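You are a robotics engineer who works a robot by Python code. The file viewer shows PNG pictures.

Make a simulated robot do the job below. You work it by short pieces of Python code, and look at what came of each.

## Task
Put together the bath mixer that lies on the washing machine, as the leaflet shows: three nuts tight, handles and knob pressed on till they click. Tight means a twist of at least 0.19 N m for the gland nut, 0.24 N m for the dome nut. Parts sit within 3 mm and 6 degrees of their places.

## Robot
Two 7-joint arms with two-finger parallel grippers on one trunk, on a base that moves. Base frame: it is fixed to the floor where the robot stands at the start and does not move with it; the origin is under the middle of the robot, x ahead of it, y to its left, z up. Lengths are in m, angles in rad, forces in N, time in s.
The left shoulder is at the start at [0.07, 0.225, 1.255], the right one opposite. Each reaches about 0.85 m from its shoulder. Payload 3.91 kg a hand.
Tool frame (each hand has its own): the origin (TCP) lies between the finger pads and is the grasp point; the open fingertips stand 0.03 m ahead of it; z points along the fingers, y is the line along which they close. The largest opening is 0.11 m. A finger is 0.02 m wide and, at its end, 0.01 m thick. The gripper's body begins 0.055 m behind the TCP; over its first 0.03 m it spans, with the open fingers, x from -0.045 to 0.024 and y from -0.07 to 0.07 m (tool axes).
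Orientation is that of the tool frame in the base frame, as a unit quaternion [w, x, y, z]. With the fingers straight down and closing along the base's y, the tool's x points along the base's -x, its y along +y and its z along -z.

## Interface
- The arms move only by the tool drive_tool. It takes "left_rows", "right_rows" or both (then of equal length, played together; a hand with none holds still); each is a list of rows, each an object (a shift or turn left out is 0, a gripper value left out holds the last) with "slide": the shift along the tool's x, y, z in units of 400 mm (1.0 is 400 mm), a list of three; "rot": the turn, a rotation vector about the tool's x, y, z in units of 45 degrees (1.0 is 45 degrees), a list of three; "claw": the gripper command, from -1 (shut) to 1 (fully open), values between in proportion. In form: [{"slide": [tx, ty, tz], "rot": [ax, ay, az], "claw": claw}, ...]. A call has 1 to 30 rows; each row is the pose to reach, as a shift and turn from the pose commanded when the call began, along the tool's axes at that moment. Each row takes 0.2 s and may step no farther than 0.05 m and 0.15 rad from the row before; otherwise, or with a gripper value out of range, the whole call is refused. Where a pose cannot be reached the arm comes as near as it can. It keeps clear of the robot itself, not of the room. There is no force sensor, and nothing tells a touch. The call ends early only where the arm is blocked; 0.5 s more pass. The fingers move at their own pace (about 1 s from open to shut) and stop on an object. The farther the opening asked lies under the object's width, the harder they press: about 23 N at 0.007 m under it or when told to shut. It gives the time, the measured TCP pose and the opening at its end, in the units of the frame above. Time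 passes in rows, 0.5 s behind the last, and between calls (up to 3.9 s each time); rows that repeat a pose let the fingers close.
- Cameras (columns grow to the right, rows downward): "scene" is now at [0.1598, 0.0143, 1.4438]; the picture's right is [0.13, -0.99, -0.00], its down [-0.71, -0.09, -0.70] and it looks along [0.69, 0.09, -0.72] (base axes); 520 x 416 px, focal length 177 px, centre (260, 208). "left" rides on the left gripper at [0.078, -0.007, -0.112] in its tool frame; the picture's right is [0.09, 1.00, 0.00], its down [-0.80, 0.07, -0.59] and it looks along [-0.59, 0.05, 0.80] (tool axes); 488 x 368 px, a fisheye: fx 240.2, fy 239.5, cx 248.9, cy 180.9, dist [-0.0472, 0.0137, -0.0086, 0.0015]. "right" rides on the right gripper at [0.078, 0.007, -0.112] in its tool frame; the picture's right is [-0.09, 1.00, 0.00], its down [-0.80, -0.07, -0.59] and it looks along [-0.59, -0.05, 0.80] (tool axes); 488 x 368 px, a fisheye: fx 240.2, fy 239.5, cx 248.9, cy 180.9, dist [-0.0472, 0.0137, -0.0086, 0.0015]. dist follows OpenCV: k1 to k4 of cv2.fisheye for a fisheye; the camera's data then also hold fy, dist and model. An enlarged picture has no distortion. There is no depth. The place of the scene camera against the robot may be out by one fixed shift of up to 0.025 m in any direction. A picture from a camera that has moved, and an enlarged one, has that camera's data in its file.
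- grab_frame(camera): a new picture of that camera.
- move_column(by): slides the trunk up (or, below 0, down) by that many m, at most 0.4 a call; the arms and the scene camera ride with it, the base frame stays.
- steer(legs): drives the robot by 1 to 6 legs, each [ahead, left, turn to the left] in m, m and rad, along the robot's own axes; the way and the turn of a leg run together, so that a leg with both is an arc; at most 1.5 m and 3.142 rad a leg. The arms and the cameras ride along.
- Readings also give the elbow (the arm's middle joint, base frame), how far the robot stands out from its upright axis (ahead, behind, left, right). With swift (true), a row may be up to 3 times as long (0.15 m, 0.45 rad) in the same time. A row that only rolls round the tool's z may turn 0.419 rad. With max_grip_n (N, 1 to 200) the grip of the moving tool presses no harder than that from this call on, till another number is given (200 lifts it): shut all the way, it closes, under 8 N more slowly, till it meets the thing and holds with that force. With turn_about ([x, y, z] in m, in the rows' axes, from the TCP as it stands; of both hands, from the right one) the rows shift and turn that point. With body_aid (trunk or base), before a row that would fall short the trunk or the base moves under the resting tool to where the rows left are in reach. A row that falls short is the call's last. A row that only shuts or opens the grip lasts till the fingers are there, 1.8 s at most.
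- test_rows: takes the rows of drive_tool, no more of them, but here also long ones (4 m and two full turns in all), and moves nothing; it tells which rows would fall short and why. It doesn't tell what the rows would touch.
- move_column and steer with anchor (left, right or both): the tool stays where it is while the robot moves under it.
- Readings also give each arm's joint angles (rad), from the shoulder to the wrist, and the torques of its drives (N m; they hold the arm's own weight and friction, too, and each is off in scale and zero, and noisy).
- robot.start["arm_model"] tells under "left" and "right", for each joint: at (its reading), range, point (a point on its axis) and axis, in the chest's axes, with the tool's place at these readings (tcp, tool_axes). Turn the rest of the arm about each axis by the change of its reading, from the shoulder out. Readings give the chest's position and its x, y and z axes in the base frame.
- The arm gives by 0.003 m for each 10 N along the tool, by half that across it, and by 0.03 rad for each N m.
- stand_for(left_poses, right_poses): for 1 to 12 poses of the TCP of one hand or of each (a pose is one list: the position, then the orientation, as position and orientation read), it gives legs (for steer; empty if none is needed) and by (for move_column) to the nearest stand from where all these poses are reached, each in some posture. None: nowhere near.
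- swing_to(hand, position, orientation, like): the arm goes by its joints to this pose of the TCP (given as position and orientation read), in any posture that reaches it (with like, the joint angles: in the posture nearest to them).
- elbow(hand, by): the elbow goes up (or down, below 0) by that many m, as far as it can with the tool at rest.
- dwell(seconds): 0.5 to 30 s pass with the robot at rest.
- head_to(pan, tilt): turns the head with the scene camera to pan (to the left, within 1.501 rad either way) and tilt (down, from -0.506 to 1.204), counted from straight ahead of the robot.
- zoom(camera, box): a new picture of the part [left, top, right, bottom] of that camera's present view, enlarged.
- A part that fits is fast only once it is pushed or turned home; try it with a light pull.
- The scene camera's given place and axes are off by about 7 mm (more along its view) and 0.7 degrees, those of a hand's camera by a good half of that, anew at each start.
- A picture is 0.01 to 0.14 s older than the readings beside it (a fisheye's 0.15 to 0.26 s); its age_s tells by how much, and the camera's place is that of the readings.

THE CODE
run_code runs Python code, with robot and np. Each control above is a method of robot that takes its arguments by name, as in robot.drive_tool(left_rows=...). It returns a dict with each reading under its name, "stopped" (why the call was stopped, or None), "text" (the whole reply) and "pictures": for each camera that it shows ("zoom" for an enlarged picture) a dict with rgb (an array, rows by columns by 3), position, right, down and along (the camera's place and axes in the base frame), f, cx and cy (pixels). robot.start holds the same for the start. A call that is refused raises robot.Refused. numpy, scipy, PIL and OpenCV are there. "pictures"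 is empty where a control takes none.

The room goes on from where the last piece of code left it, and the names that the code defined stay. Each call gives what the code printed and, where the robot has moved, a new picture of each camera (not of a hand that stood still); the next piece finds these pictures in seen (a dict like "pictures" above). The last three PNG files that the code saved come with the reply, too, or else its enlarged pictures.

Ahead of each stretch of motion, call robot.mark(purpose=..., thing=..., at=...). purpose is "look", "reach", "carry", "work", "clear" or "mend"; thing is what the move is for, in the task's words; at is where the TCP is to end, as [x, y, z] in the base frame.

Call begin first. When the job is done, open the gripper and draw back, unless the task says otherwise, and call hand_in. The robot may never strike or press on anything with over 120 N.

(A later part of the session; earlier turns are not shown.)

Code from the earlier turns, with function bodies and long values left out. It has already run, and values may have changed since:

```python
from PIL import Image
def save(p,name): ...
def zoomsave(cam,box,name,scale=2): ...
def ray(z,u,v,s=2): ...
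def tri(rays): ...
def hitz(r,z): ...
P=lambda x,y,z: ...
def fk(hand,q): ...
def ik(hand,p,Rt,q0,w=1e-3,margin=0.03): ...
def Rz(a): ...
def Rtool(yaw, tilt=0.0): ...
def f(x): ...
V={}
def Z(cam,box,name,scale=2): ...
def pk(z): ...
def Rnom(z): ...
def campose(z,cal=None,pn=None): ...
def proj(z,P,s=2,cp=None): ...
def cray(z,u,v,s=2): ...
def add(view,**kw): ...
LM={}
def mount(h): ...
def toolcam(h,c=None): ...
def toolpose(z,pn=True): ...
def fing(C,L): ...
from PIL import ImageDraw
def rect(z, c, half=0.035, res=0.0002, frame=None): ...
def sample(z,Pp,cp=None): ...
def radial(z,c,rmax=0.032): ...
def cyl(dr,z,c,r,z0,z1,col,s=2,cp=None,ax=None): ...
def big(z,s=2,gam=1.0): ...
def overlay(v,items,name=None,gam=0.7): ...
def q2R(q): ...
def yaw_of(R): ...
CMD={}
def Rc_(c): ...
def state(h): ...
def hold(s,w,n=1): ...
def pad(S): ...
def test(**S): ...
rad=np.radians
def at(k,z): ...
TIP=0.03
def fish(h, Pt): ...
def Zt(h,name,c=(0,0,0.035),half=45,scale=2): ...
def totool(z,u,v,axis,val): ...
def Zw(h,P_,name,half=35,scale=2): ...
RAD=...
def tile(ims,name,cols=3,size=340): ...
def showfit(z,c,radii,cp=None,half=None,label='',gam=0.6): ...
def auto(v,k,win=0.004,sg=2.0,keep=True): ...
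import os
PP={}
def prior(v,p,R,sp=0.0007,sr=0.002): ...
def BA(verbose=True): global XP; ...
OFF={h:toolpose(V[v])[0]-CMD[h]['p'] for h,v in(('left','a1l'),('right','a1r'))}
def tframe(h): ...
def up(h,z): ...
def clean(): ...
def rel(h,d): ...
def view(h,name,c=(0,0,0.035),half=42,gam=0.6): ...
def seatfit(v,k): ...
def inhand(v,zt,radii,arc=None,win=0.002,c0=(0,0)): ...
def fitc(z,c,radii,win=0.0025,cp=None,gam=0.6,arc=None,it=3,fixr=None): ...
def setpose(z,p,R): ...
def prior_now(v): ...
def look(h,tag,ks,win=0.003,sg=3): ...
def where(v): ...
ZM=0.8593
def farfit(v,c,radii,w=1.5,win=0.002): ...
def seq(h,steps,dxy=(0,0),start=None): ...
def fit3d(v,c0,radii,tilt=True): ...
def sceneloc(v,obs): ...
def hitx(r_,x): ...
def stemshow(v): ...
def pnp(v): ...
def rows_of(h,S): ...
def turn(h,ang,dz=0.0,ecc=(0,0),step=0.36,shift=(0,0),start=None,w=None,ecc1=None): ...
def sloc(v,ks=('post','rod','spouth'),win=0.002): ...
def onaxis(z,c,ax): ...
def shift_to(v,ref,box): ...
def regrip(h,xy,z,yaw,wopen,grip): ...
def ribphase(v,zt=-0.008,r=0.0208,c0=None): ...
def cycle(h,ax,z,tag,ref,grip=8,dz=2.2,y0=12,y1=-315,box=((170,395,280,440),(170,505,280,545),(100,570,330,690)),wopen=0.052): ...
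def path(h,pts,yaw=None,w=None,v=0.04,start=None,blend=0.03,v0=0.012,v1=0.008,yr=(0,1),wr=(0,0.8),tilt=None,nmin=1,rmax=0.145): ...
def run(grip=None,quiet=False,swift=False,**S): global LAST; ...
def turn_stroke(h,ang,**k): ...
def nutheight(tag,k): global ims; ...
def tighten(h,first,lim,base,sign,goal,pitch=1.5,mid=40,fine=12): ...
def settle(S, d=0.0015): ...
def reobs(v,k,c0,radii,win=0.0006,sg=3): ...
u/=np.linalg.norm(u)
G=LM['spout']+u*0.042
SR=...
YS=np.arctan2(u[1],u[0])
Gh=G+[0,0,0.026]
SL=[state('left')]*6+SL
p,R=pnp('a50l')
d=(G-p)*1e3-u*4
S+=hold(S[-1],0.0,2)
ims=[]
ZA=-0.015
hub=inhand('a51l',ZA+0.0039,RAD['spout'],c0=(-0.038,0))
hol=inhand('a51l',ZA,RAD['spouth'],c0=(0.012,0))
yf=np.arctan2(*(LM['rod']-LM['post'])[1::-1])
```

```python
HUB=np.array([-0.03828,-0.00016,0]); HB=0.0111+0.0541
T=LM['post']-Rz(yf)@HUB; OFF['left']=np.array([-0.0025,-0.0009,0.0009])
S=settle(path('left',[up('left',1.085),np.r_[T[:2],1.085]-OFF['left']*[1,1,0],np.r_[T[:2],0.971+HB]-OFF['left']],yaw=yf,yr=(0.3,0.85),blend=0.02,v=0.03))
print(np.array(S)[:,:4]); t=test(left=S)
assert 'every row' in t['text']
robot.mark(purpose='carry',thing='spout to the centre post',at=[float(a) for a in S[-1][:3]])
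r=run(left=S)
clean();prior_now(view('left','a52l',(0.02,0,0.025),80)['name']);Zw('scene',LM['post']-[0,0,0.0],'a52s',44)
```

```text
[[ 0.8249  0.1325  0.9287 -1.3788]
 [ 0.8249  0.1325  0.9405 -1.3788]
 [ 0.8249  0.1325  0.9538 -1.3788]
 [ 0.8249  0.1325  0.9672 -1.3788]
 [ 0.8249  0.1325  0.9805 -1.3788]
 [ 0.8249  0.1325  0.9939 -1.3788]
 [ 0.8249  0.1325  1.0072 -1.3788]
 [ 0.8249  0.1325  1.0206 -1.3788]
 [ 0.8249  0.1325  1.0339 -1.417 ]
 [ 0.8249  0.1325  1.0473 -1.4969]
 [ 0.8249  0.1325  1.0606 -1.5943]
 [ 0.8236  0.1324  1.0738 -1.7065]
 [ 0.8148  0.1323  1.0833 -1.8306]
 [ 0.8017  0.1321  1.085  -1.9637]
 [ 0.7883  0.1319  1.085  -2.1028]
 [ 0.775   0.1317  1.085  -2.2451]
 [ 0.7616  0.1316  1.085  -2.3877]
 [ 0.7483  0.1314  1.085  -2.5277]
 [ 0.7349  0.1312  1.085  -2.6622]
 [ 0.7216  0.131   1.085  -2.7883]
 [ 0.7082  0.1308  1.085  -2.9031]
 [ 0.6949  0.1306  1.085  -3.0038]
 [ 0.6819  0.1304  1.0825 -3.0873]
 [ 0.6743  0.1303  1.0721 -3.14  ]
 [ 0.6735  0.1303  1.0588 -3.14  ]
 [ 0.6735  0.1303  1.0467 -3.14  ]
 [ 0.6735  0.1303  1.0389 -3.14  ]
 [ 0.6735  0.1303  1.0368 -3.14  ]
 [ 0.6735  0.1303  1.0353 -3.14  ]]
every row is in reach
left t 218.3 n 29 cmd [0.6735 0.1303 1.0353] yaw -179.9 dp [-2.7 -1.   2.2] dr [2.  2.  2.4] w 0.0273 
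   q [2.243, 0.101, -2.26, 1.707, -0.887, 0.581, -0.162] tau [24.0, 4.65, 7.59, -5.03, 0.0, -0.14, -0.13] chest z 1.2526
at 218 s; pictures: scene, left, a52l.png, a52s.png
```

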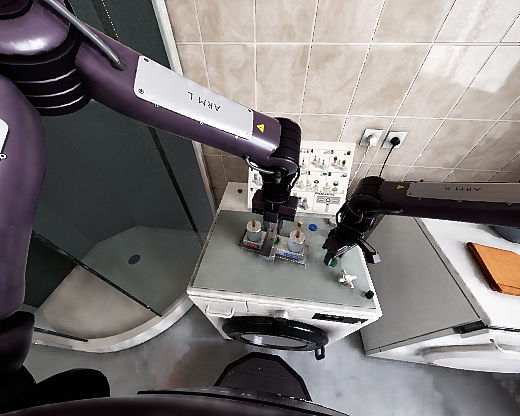

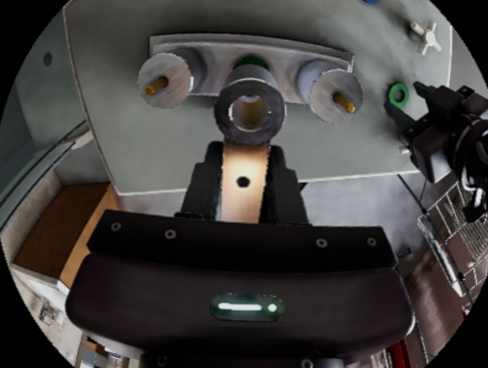

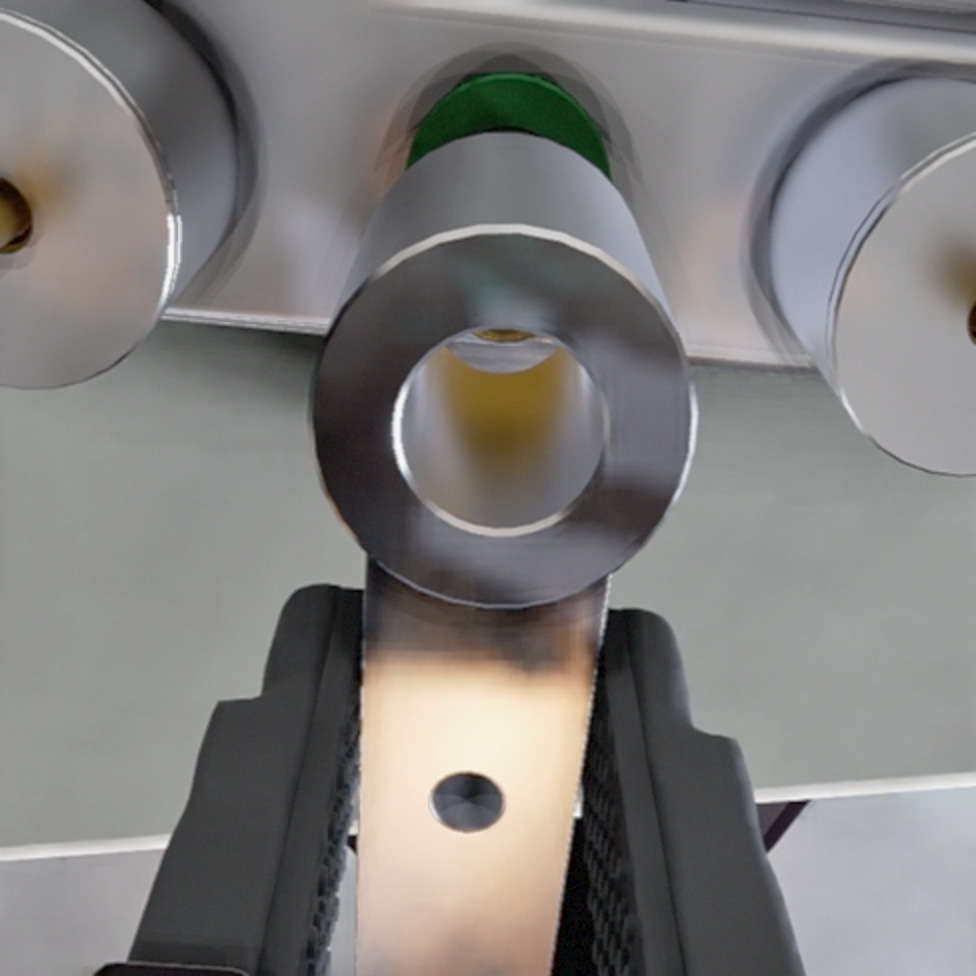

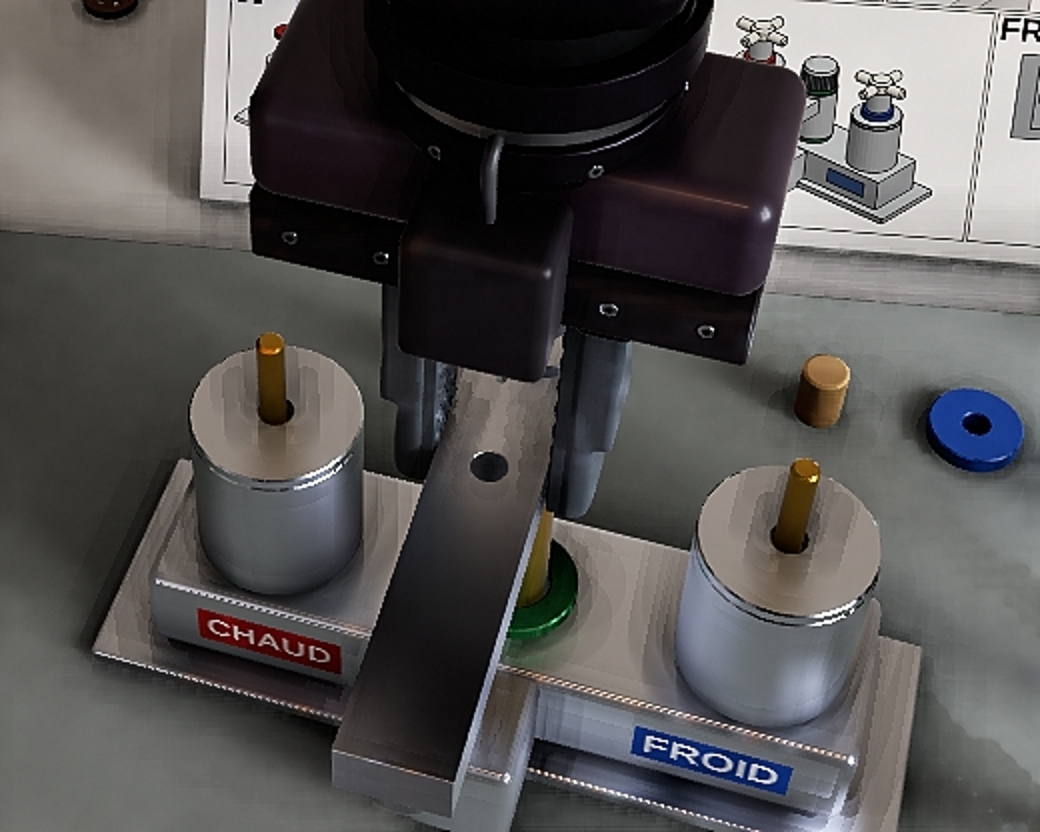

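```python
LM['stH']=np.array([0.7092,0.2041,0.987]); LM['stC']=np.array([0.7095,0.0546,0.987]); RAD['stH']=RAD['stC']=[0.0027]
def Zs(h,k,n,half=16):
    Zw(h,LM[k],n,half,1); os.remove(n+'.png')
    if pk(V[n]) not in PP: prior_now(n)
ims=look('left','a52l',['h2','g1'])
for k in('stH','stC'):
    Zs('left',k,'a52l_'+k); ims.append(auto('a52l_'+k,k,win=0.002,sg=3))
pnp('a52l')
hub=inhand('a52l',ZA+0.0039,RAD['spout'],c0=(-0.038,0)); hol=inhand('a52l',ZA,RAD['spouth'],c0=(0.012,0))
print('hub-post',(hub-LM['post'])*1e3,'hole-rod',(hol-LM['rod'])*1e3)
z=V['a52l']; im=big(z,2,0.7); dr=ImageDraw.Draw(im); cyl(dr,z,LM['post'],0.005,LM['post'][2]-0.001,LM['post'][2]-0.001,(255,0,255)); cyl(dr,z,LM['post'],0.019,0.9035,0.9035,(255,0,255)); cyl(dr,z,hub,0.0105,hub[2]-0.054,hub[2],(0,255,255))
clean();tile(ims,'fits',3,340); im.crop((300,20,720,560)).resize((840,1080),Image.BICUBIC).save('ov.png')
Zw('right',LM['rod']+[0,0,0.02],'a52r',30)
```

```text
a52l_h2 h2 d [ 0.4  -2.57  0.  ] dia [17.6] err 0.13
a52l_g1 g1 d [-0.07 -2.05  0.  ] dia [21.91 36.98] err 0.1
a52l_stH stH d [ 0.39 -0.23  0.  ] dia [6.17] err 0.07
a52l_stC stC d [-0.08 -1.63  0.  ] dia [6.12] err 0.03
  pnp [ 0.3 -0.2  0.4  0.   0.3  0.2 -0.9 -0.3] sd [0.27 0.29 0.21 1.31 1.52 0.92]
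a52l tcp [0.6704 0.13   1.0354] z axis [-0.0013  0.0016 -1.    ] yaw -179.77 off [-3.02 -0.31  0.13]
in hand [-38.5137  -0.4631 -11.1   ] [21.467 39.439] 0.18
in hand [ 11.9723  -0.0973 -15.    ] [9.5514] 0.06
hub-post [-0.3062  1.0005 45.4306] hole-rod [-0.8293  0.5205 49.2993]
at 218 s; pictures: fits.png, ov.png, a52r.png
```

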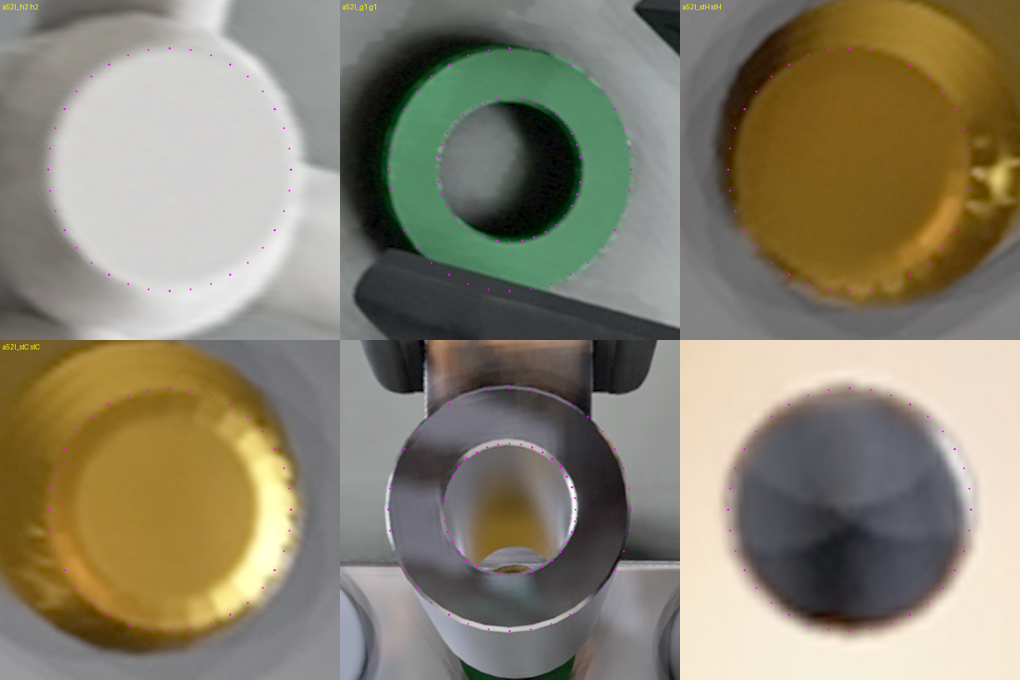

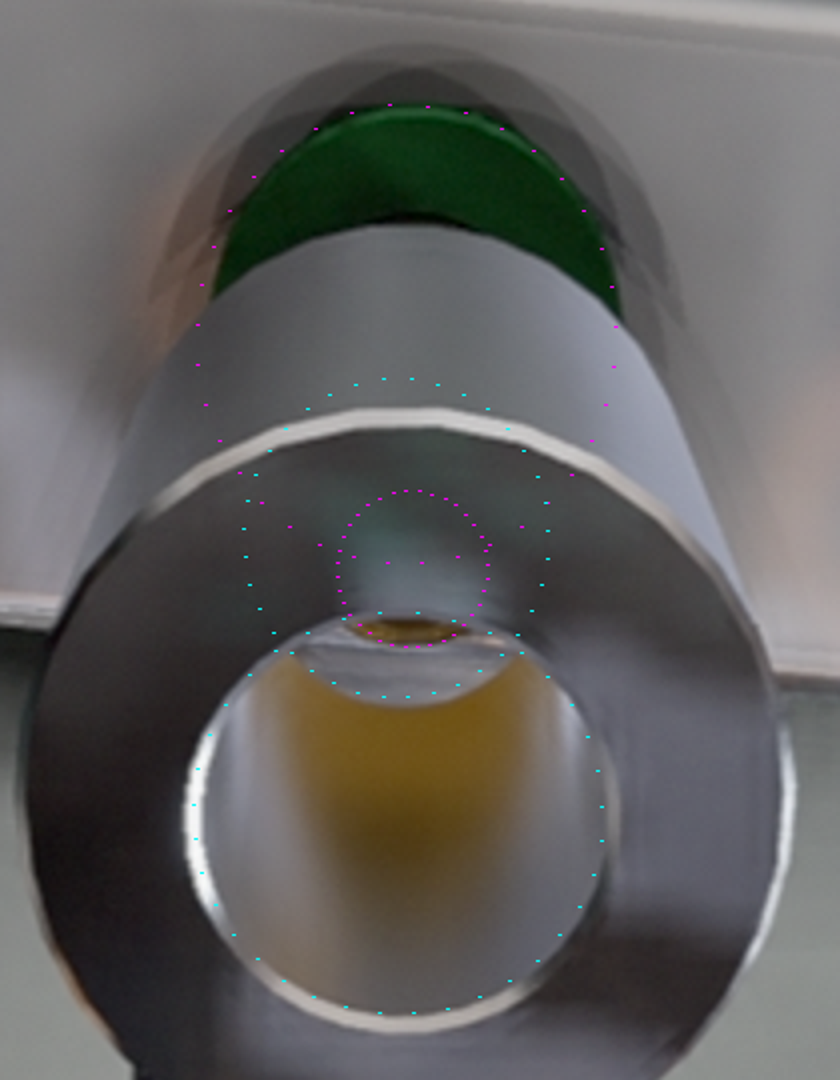

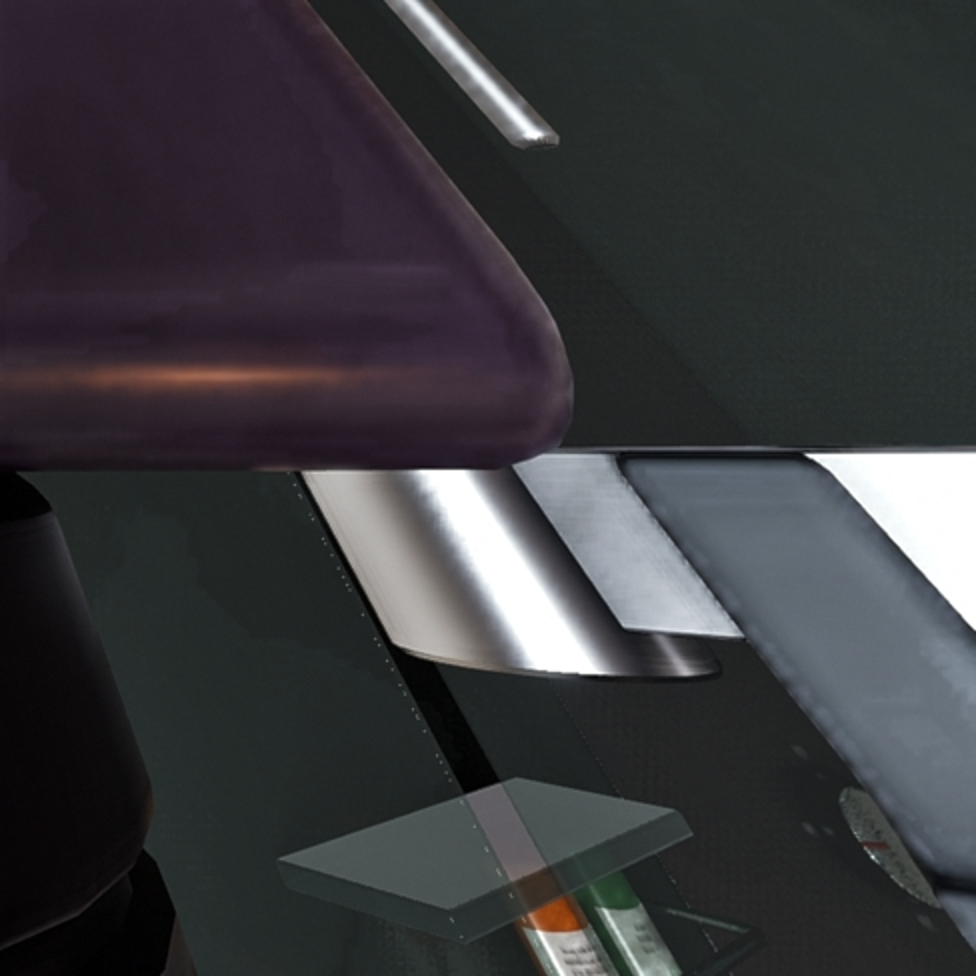

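```python
S=seq('left',[1.5,4,6.5,10,17,25,31,34,36.5,40,47,55,61,64.5,65.8,66.3],(0.6,-0.4))
robot.mark(purpose='carry',thing='spout down the post and the rod',at=[float(a) for a in S[-1][:3]])
r=run(left=S)
clean();prior_now(view('left','a53l',(0.02,0,0.02),80)['name']);ims=[];Zw('scene',LM['post']-[0,0,0.02],'a53s',44)
hub=inhand('a53l',ZA+0.0039,[0.0203],c0=(-0.038,0))
```

```text
left t 221.8 n 16 cmd [0.6741 0.1299 0.969 ] yaw -179.9 dp [-1.9  0.1  1. ] dr [2.  2.  2.4] w 0.0273 
   q [2.066, 0.086, -2.272, 1.663, -0.883, 0.431, -0.183] tau [25.38, 3.52, 8.03, -4.35, 0.04, -0.11, -0.19] chest z 1.2546
in hand [-37.9175  -0.3558 -11.1   ] [39.187] 0.1
at 222 s; pictures: scene, left, a53l.png, a53s.png
```

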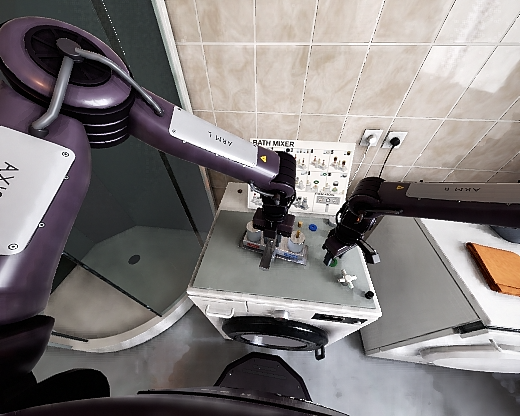

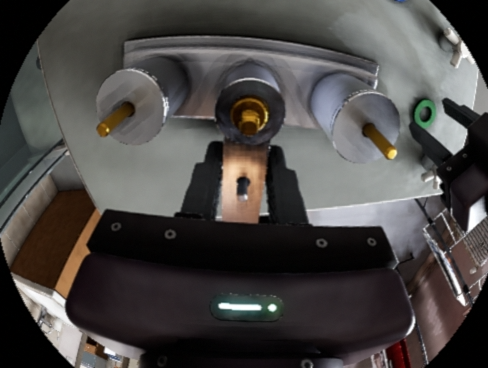

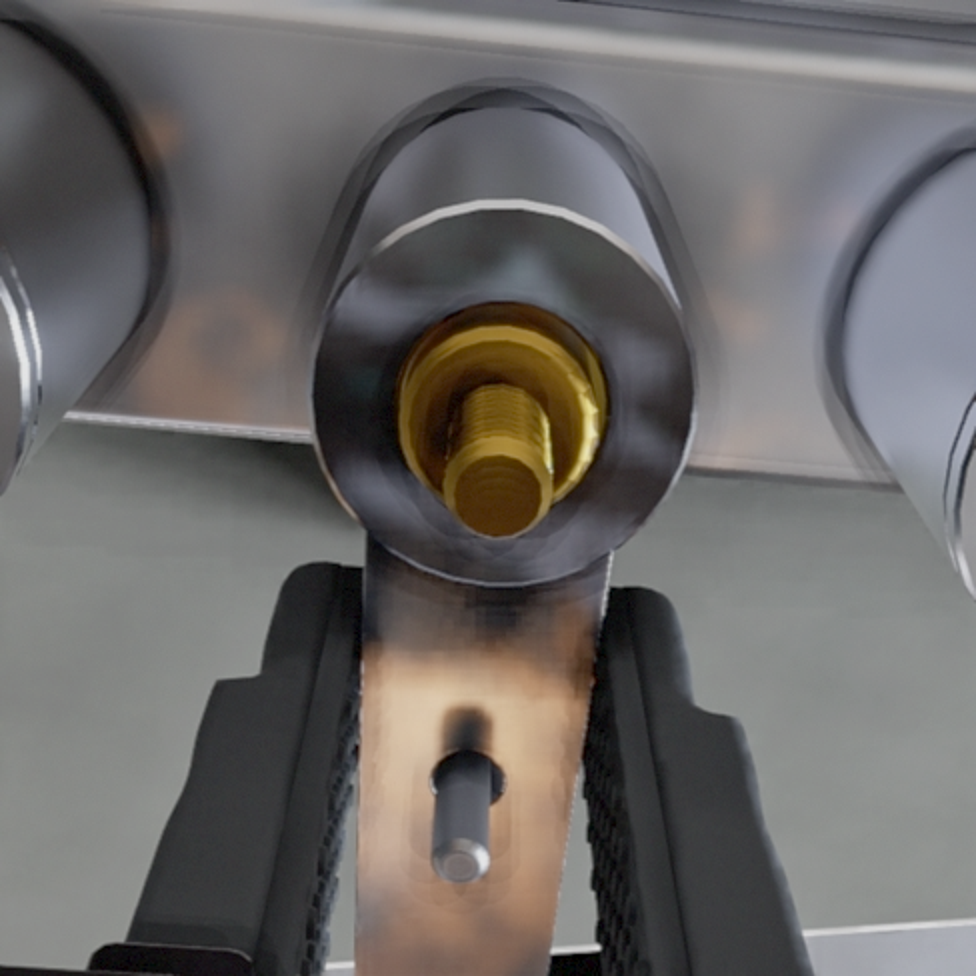

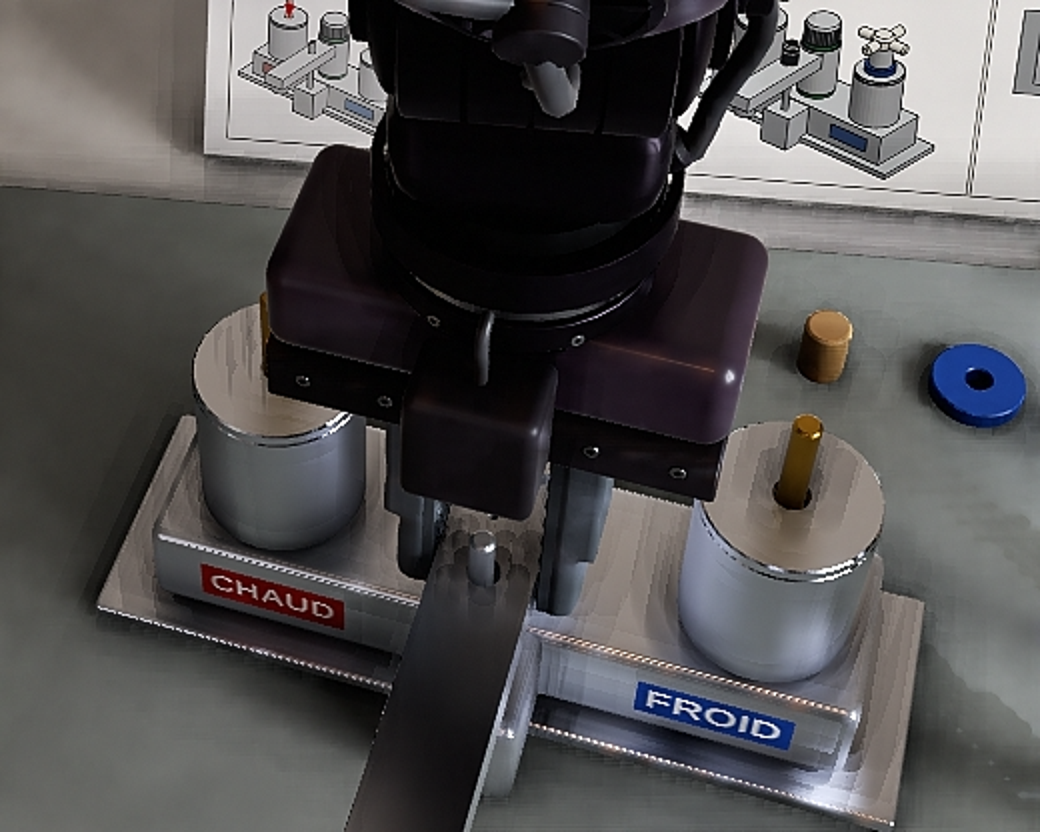

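```python
ims=[auto('a50r','g1',sg=3)]+look('right','a50r',['h1']); p,R=pnp('a50r'); d=(LM['g1']-p)*1e3; print(d)
assert np.abs(d[:2]).max()<3 and -41<d[2]<-34
SR=path('right',[rel('right',[d[0],d[1],d[2]+25.7])],v0=0.004,v1=0.002); SR+=hold(SR[-1],0.0,2)
SL=hold(state('left'),0.042,len(SR))
robot.mark(purpose='reach',thing='second green ring; let go of the spout',at=[float(a) for a in SR[-1][:3]])
r=run(left=SL,right=SR,grip=9)
prior_now(Zt('right','a54r',(0,0,0.028),55,1)['name']);inhand('a54r',-0.0257,RAD['g2'])
assert 0.034<r['right_width']<0.039 and r['left_width']>0.039
SL=path('left',[up('left',1.06),[0.68,0.40,1.06]],blend=0.03,v=0.04)
SR=settle(path('right',[up('right',1.04),at('post',1.05)-OFF['right']*[1,1,0],at('post',0.9695+0.0307)-OFF['right']],blend=0.02,v=0.035))
print(np.array(SL)[:,:3],len(SR)); t=test(left=SL,right=SR)
assert 'every row' in t['text']
robot.mark(purpose='carry',thing='second green ring to the centre post',at=[float(a) for a in SR[-1][:3]])
r=run(left=SL,right=SR)
clean();prior_now(view('right','a55r',(0,0,0.035),55)['name']);Zw('scene',LM['post']-[0,0,0.02],'a55s',44)
```

```text
a50r g1 d [-1.05  1.47  0.  ] dia [22.06 36.71] err 0.04
a50r_h1 h1 d [-0.91  0.04  0.  ] dia [17.86] err 0.03
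  pnp [-1.3 -0. ] sd [0.42 0.42 0.51 1.74 1.87 1.79]
a50r tcp [ 0.7128 -0.0801  0.9023] z axis [-0.0019 -0.0016 -1.    ] yaw 45.06 off [-0.87 -2.32  0.92]
[ -1.0296   1.1181 -37.7317]
left t 224.3 n 6 cmd [0.6741 0.1299 0.969 ] yaw -179.9 dp [-1.8  0.   1.2] dr [4.  4.  2.4] w 0.0417 
   q [2.066, 0.084, -2.272, 1.66, -0.883, 0.435, -0.185] tau [23.96, 3.65, 7.36, -3.55, 0.01, -0.11, -0.15] chest z 1.2546
right t 224.3 n 6 cmd [ 0.7127 -0.0766  0.8894] yaw 45.0 dp [-2.8 -1.1  1.2] dr [2.9 3.4 0.5] w 0.0367 
   q [1.784, 0.628, -2.203, 1.721, -1.045, 0.096, 2.018] tau [16.59, 0.08, 7.43, -1.34, -0.04, -0.2, 0.11] chest z 1.2546
in hand [ -0.292    0.0885 -25.7   ] [22.1039 36.7882] 0.04
[[0.6741 0.1299 0.9804]
 [0.6741 0.1299 1.0055]
 [0.6741 0.1319 1.0433]
 [0.6748 0.1628 1.06  ]
 [0.6756 0.2008 1.06  ]
 [0.6765 0.2388 1.06  ]
 [0.6773 0.2768 1.06  ]
 [0.6781 0.3148 1.06  ]
 [0.6789 0.3498 1.06  ]
 [0.6795 0.3757 1.06  ]
 [0.6798 0.3924 1.06  ]
 [0.68   0.4    1.06  ]] 15
every row is in reach
left t 228.5 n 15 cmd [0.68 0.4  1.06] yaw -179.9 dp [-2.6 -0.4  0.3] dr [0.  0.  2.4] w 0.0417 
   q [2.251, 0.696, -2.368, 1.618, -1.227, 0.485, -0.937] tau [22.49, -2.41, 9.0, -3.79, 0.1, -0.05, -0.21] chest z 1.2539
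right t 228.5 n 15 cmd [0.7112 0.1308 0.9993] yaw 45.0 dp [-2.4 -1.4  0.7] dr [1.8 0.8 0.5] w 0.0367 
   q [1.922, 0.061, -2.037, 1.395, -1.19, 0.417, 2.286] tau [18.93, 3.22, 7.39, -3.71, -0.13, -0.11, 0.15] chest z 1.2539
at 229 s; pictures: scene, right, left, a55r.png, a55s.png
```

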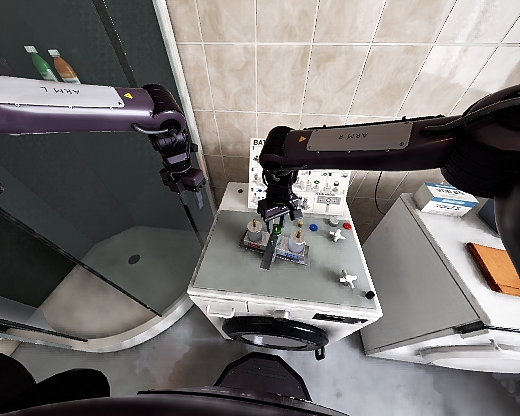

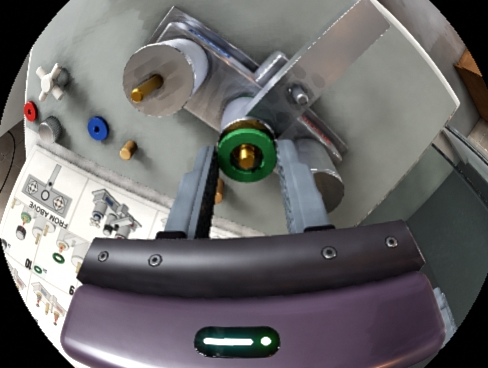

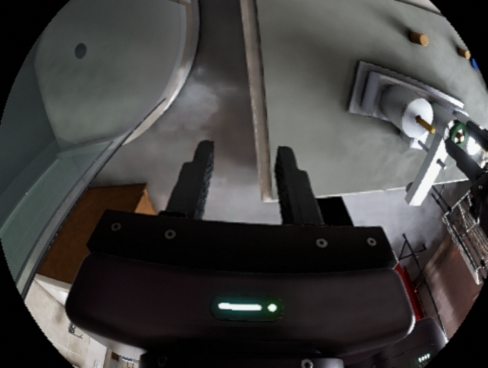

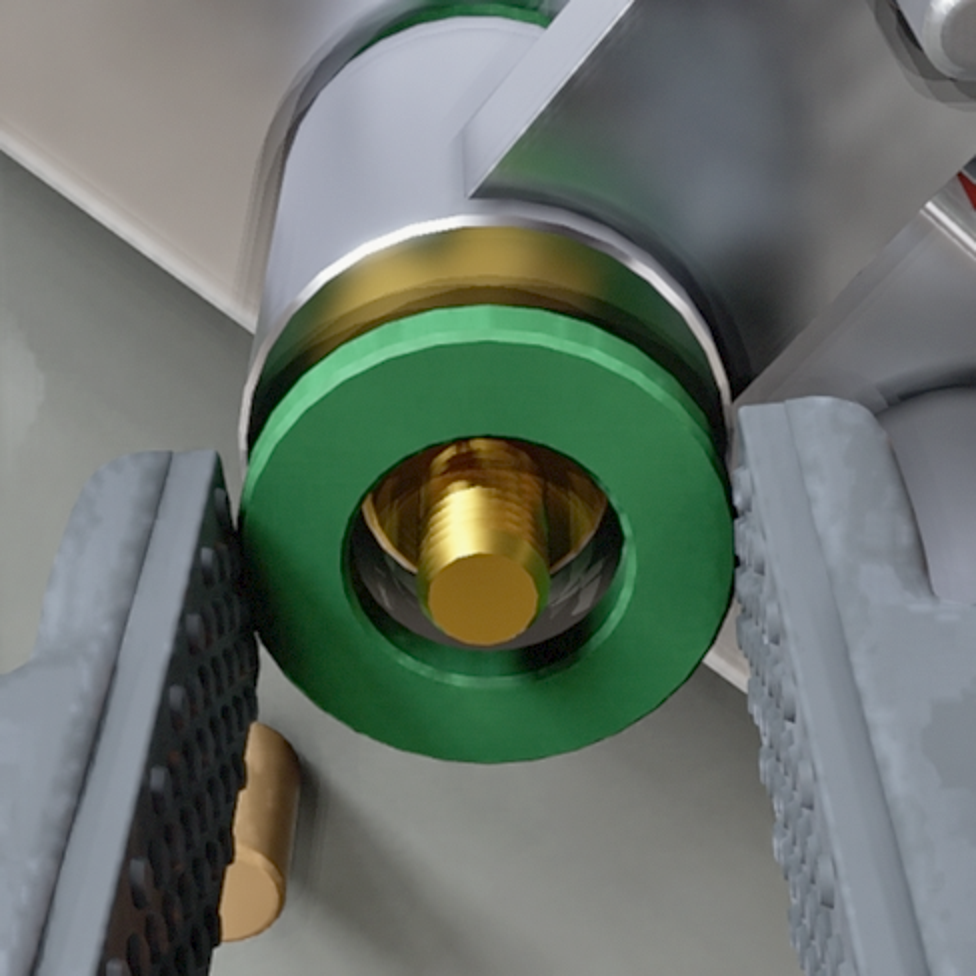

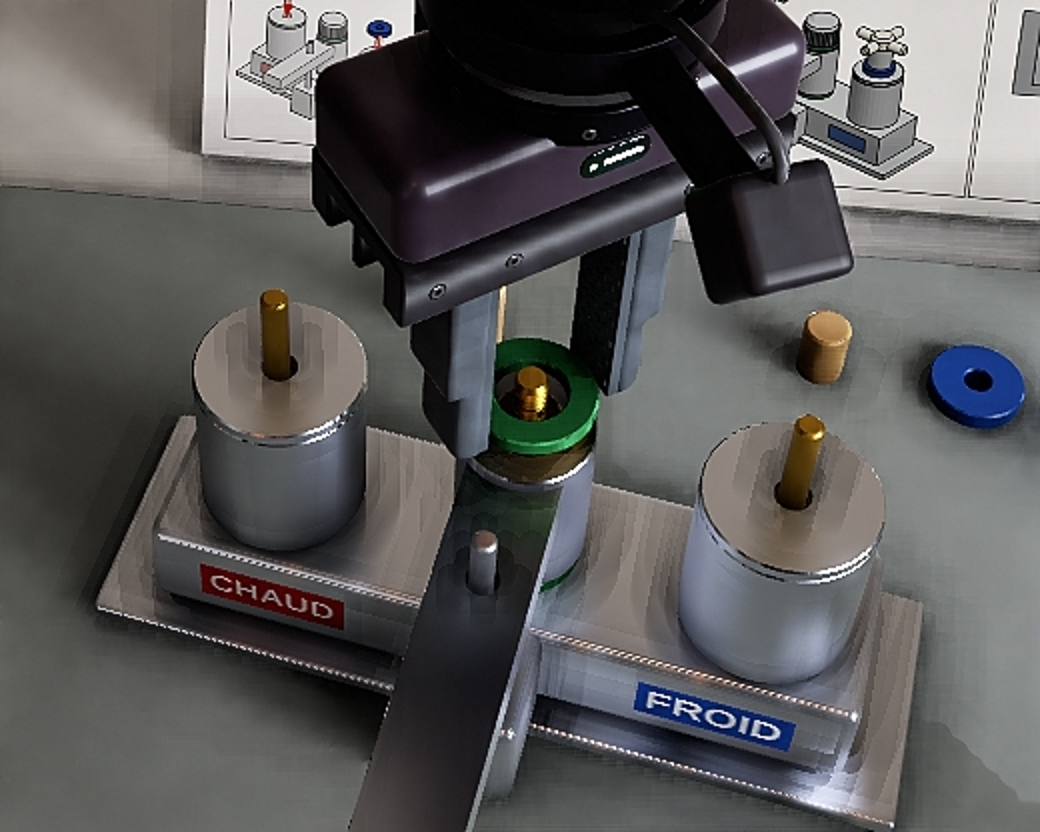

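```python
ims=[auto('a55r','post',win=0.002,sg=3)]+look('right','a55r',['discB','h2'])
print(pnp('a55r'))
b=inhand('a55r',-0.0257,RAD['g2'])
print(b, (b-LM['post'])*1000)
import inspect
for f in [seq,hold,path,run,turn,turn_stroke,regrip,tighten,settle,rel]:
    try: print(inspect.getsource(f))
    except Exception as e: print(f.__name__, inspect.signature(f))
print(CMD, RAD.keys())
```

```text
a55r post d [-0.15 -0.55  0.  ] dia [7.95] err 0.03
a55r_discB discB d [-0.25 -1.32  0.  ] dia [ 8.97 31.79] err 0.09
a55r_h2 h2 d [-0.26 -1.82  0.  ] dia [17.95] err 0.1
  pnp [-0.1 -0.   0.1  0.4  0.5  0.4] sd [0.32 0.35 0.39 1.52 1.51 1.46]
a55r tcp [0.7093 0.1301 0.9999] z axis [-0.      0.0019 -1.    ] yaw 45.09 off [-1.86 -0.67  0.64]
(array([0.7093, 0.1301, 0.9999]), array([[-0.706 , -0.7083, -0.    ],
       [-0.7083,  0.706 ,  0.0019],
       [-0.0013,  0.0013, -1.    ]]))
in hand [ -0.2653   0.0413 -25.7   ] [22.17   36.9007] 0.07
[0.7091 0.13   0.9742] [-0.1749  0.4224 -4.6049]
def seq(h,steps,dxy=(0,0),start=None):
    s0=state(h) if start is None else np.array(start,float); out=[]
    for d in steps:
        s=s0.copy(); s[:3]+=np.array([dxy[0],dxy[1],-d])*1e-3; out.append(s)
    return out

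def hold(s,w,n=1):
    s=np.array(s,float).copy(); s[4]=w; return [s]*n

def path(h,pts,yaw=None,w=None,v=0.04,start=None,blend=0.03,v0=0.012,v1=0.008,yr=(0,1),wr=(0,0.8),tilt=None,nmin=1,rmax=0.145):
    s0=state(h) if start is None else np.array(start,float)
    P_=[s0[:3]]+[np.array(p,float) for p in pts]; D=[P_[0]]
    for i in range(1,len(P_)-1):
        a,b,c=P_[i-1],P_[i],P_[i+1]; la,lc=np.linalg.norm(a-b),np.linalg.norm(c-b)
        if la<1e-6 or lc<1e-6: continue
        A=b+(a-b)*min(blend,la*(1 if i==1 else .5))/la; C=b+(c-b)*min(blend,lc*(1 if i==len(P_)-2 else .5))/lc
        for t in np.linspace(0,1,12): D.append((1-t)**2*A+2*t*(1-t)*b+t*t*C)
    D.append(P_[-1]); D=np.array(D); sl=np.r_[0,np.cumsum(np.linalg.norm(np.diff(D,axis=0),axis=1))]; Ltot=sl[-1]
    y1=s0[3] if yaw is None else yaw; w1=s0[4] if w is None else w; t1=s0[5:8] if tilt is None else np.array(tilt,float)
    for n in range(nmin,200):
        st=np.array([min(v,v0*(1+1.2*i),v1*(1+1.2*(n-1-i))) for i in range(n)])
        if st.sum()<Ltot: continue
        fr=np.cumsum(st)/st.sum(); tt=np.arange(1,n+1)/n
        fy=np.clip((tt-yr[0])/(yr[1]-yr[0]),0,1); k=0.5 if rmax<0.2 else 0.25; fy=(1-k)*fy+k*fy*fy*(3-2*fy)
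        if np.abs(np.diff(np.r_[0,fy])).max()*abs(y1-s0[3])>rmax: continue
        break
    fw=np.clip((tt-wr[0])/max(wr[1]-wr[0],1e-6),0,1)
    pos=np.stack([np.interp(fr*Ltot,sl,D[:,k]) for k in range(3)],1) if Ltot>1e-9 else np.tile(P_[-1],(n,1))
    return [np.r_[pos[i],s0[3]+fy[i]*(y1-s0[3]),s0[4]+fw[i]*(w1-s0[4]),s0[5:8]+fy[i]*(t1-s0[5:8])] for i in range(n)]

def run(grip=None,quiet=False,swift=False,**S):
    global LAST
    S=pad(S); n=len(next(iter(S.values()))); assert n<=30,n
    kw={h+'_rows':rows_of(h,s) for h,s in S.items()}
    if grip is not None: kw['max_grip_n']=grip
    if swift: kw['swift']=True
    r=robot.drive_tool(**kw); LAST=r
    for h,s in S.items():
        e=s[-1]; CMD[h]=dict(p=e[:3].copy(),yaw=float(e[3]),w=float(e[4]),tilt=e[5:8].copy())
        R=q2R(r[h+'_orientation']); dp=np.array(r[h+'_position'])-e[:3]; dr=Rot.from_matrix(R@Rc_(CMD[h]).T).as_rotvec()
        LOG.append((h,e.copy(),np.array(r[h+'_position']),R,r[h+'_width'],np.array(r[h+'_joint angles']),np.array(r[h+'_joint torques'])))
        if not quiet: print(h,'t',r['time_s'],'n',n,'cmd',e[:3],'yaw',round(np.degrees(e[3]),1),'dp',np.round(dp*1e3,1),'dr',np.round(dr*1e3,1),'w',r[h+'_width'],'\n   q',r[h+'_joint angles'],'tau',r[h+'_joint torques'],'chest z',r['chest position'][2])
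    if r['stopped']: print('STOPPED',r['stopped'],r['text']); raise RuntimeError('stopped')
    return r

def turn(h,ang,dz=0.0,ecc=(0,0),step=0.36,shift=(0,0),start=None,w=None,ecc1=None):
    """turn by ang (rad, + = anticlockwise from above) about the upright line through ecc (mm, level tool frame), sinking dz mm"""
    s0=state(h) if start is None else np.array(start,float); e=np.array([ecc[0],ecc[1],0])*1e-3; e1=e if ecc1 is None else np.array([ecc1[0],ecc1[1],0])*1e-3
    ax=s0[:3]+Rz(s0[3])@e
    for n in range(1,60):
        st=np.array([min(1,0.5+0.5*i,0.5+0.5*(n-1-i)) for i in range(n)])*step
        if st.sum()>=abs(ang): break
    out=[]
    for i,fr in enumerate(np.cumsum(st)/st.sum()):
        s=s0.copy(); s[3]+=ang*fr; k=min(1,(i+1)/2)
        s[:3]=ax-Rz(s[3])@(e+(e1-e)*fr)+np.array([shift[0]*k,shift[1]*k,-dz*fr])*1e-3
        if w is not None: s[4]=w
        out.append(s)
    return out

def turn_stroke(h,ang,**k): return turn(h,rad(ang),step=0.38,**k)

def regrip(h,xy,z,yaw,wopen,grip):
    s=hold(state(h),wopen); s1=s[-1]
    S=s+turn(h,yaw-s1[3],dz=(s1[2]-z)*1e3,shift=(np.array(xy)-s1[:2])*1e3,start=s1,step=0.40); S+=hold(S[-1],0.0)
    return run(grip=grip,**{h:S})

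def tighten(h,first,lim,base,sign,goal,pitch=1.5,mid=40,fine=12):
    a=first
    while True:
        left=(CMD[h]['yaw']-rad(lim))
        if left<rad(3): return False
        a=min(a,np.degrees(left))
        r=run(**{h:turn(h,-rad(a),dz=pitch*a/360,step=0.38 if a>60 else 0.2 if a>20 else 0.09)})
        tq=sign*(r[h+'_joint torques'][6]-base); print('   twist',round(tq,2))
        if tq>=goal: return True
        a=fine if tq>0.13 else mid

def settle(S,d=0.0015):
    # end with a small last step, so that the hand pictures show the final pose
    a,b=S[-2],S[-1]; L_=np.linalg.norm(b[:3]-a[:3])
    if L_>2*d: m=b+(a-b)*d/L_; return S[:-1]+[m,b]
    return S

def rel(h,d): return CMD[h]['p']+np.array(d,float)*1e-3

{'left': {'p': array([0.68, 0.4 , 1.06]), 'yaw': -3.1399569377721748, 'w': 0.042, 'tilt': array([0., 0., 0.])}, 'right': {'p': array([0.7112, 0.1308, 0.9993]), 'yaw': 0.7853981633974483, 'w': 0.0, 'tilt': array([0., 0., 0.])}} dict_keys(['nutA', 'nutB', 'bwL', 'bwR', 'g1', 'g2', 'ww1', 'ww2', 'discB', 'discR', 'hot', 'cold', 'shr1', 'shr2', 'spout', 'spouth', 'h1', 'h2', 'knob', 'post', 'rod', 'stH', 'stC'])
at 229 s; pictures: 579_zoom.png, 581_zoom.png
```

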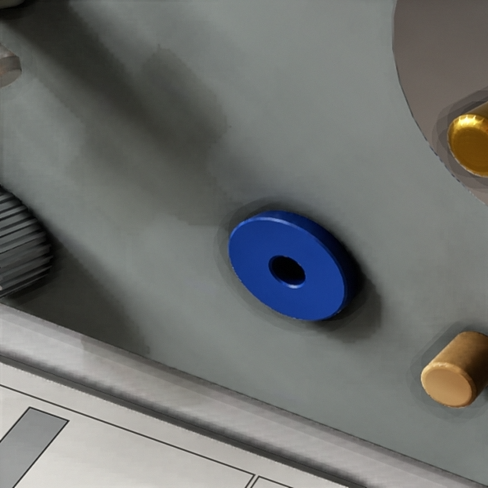

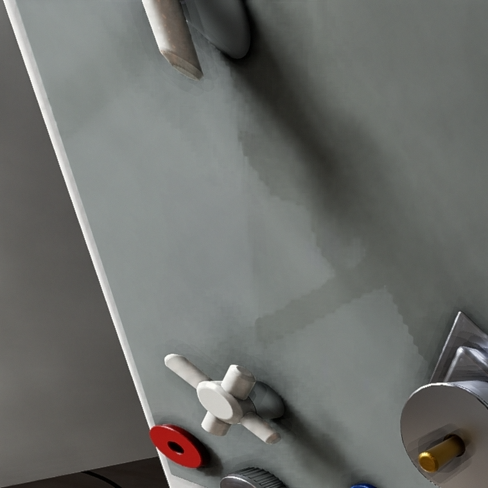

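```python
robot.mark(purpose='carry',thing='second green ring',at=list(rel('right',[0.35,-0.35,-11])))
r=run(right=seq('right',[1.5,4,7,9.5,11],(0.35,-0.35)))
view('right','a56r',LM['post'],0.045)
```

```text
right t 229.8 n 5 cmd [0.7115 0.1305 0.9883] yaw 45.0 dp [-0.7 -1.1  2.3] dr [1.8 0.8 0.5] w 0.0367 
   q [1.899, 0.058, -2.046, 1.386, -1.178, 0.401, 2.285] tau [17.41, 2.52, 6.15, -3.62, -0.01, -0.27, 0.1] chest z 1.2539
Traceback (most recent call last):
  File "code91", line 3, in <module>
    view('right','a56r',LM['post'],0.045)
    ~~~~^^^^^^^^^^^^^^^^^^^^^^^^^^^^^^^^^
  File "code27", line 6, in view
    z=Zt(h,name,c,half,1); big(z,2,gam).save(name+'.png'); return z
  File "code19", line 10, in Zt
    u,v=fish(h,np.array(c,float))[0]; return Z(h,[max(u-half,0),max(v-half,0),min(u+half,488),min(v+half,368)],name,scale)
                                             ~^^^^^^^^^^^^^^^^^^^^^^^^^^^^^^^^^^^^^^^^^^^^^^^^^^^^^^^^^^^^^^^^^^^^^^^^^^^^
  File "code10", line 4, in Z
    r=robot.zoom(camera=cam,box=[float(b) for b in box]); z=dict(r['pictures']['zoom']); z['cam']=cam; z['name']=name
Refused: -84.530939648934 is not a number from 0 to 368
at 230 s; pictures: scene, right
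```

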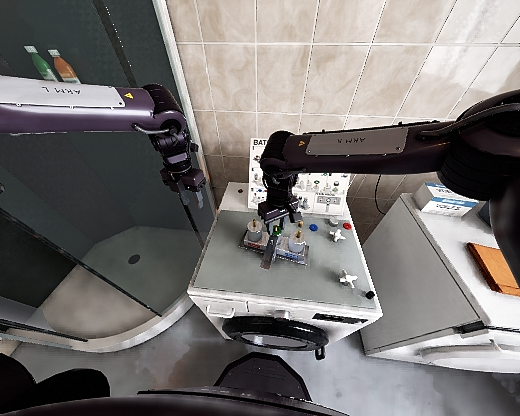

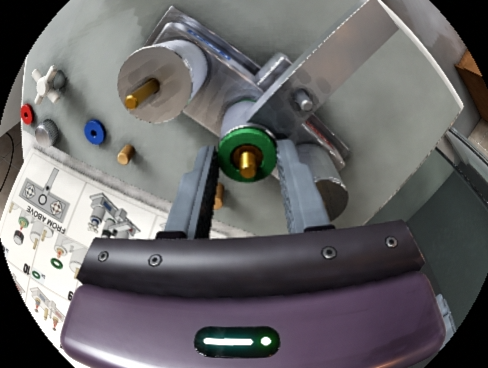

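```python
view('right','a56r',(0,0,0.025),45)
Zw('left',LM['post']+[0,0,-0.015],'a56l',25)
print(RAD)
```

```text
{'nutA': [0.0049, 0.0199], 'nutB': [0.0049, 0.0199], 'bwL': [0.0055, 0.011], 'bwR': [0.0055, 0.011], 'g1': [0.0111, 0.0183], 'g2': [0.0111, 0.0183], 'ww1': [0.00485, 0.0105], 'ww2': [0.00485, 0.0105], 'discB': [0.0046, 0.0159], 'discR': [0.0046, 0.0159], 'hot': [0.0117, 0.016], 'cold': [0.0117, 0.016], 'shr1': [0.005, 0.0254], 'shr2': [0.0046, 0.0254], 'spout': [0.0106, 0.0199], 'spouth': [0.0045], 'h1': [0.0085], 'h2': [0.0085], 'knob': [0.0087], 'post': [0.00395], 'rod': [0.0025], 'stH': [0.0027], 'stC': [0.0027]}
at 230 s; pictures: a56r.png, a56l.png
```

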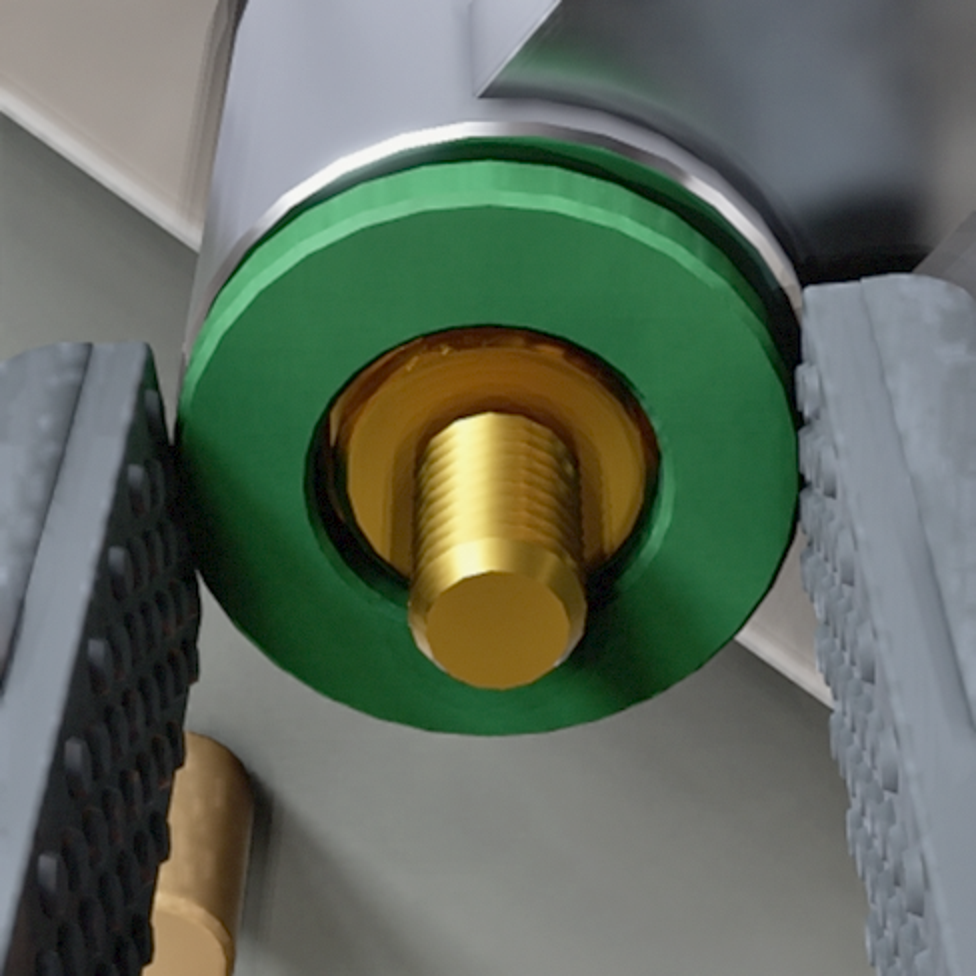

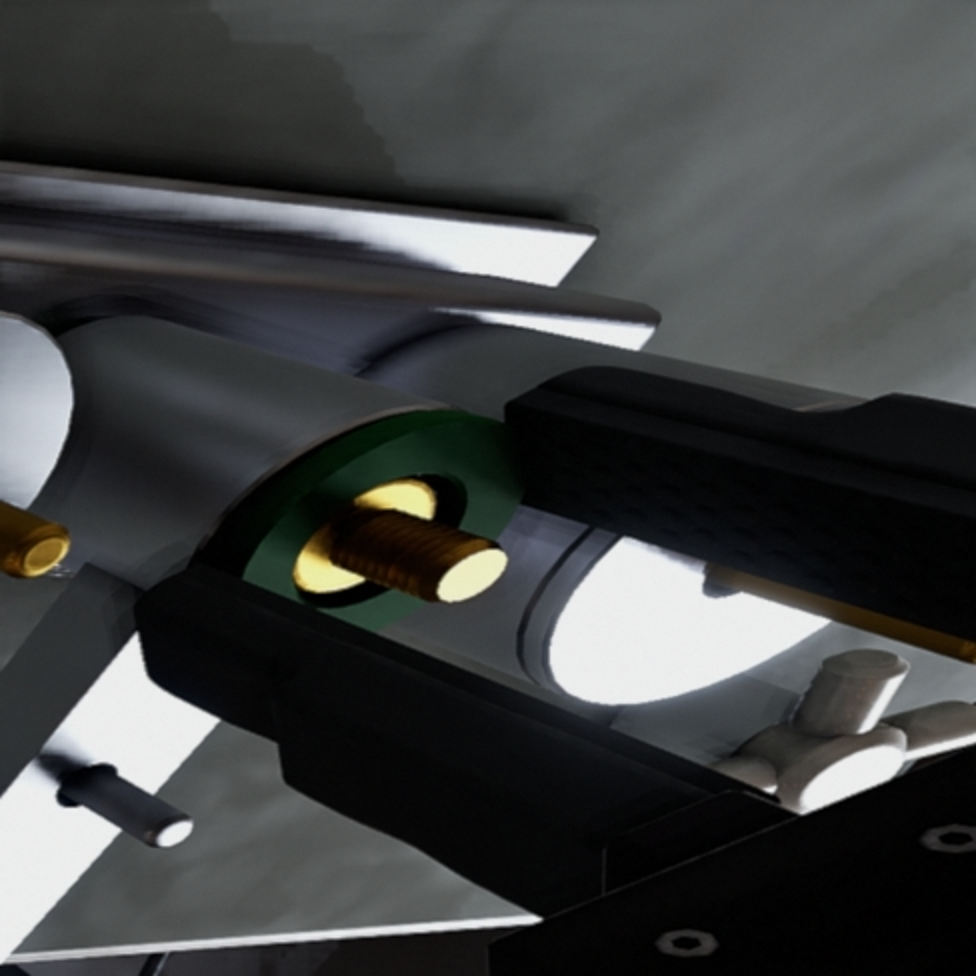

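```python
Zw('right',LM['dome'],'d0r',20)
Zw('scene',LM['dome'],'d0s',40)
print(LM['dome'],OFF,ZM)
import glob; print(sorted(glob.glob('*.png'))[:400])
```

```text
[ 0.8912 -0.0773  0.8794] {'left': array([-0.0025, -0.0009,  0.0009]), 'right': array([-0.0019, -0.0012,  0.0009])} 0.8593
['a55r.png', 'a55s.png', 'a56l.png', 'a56r.png', 'd0r.png', 'd0s.png']
at 230 s; pictures: d0r.png, d0s.png
```

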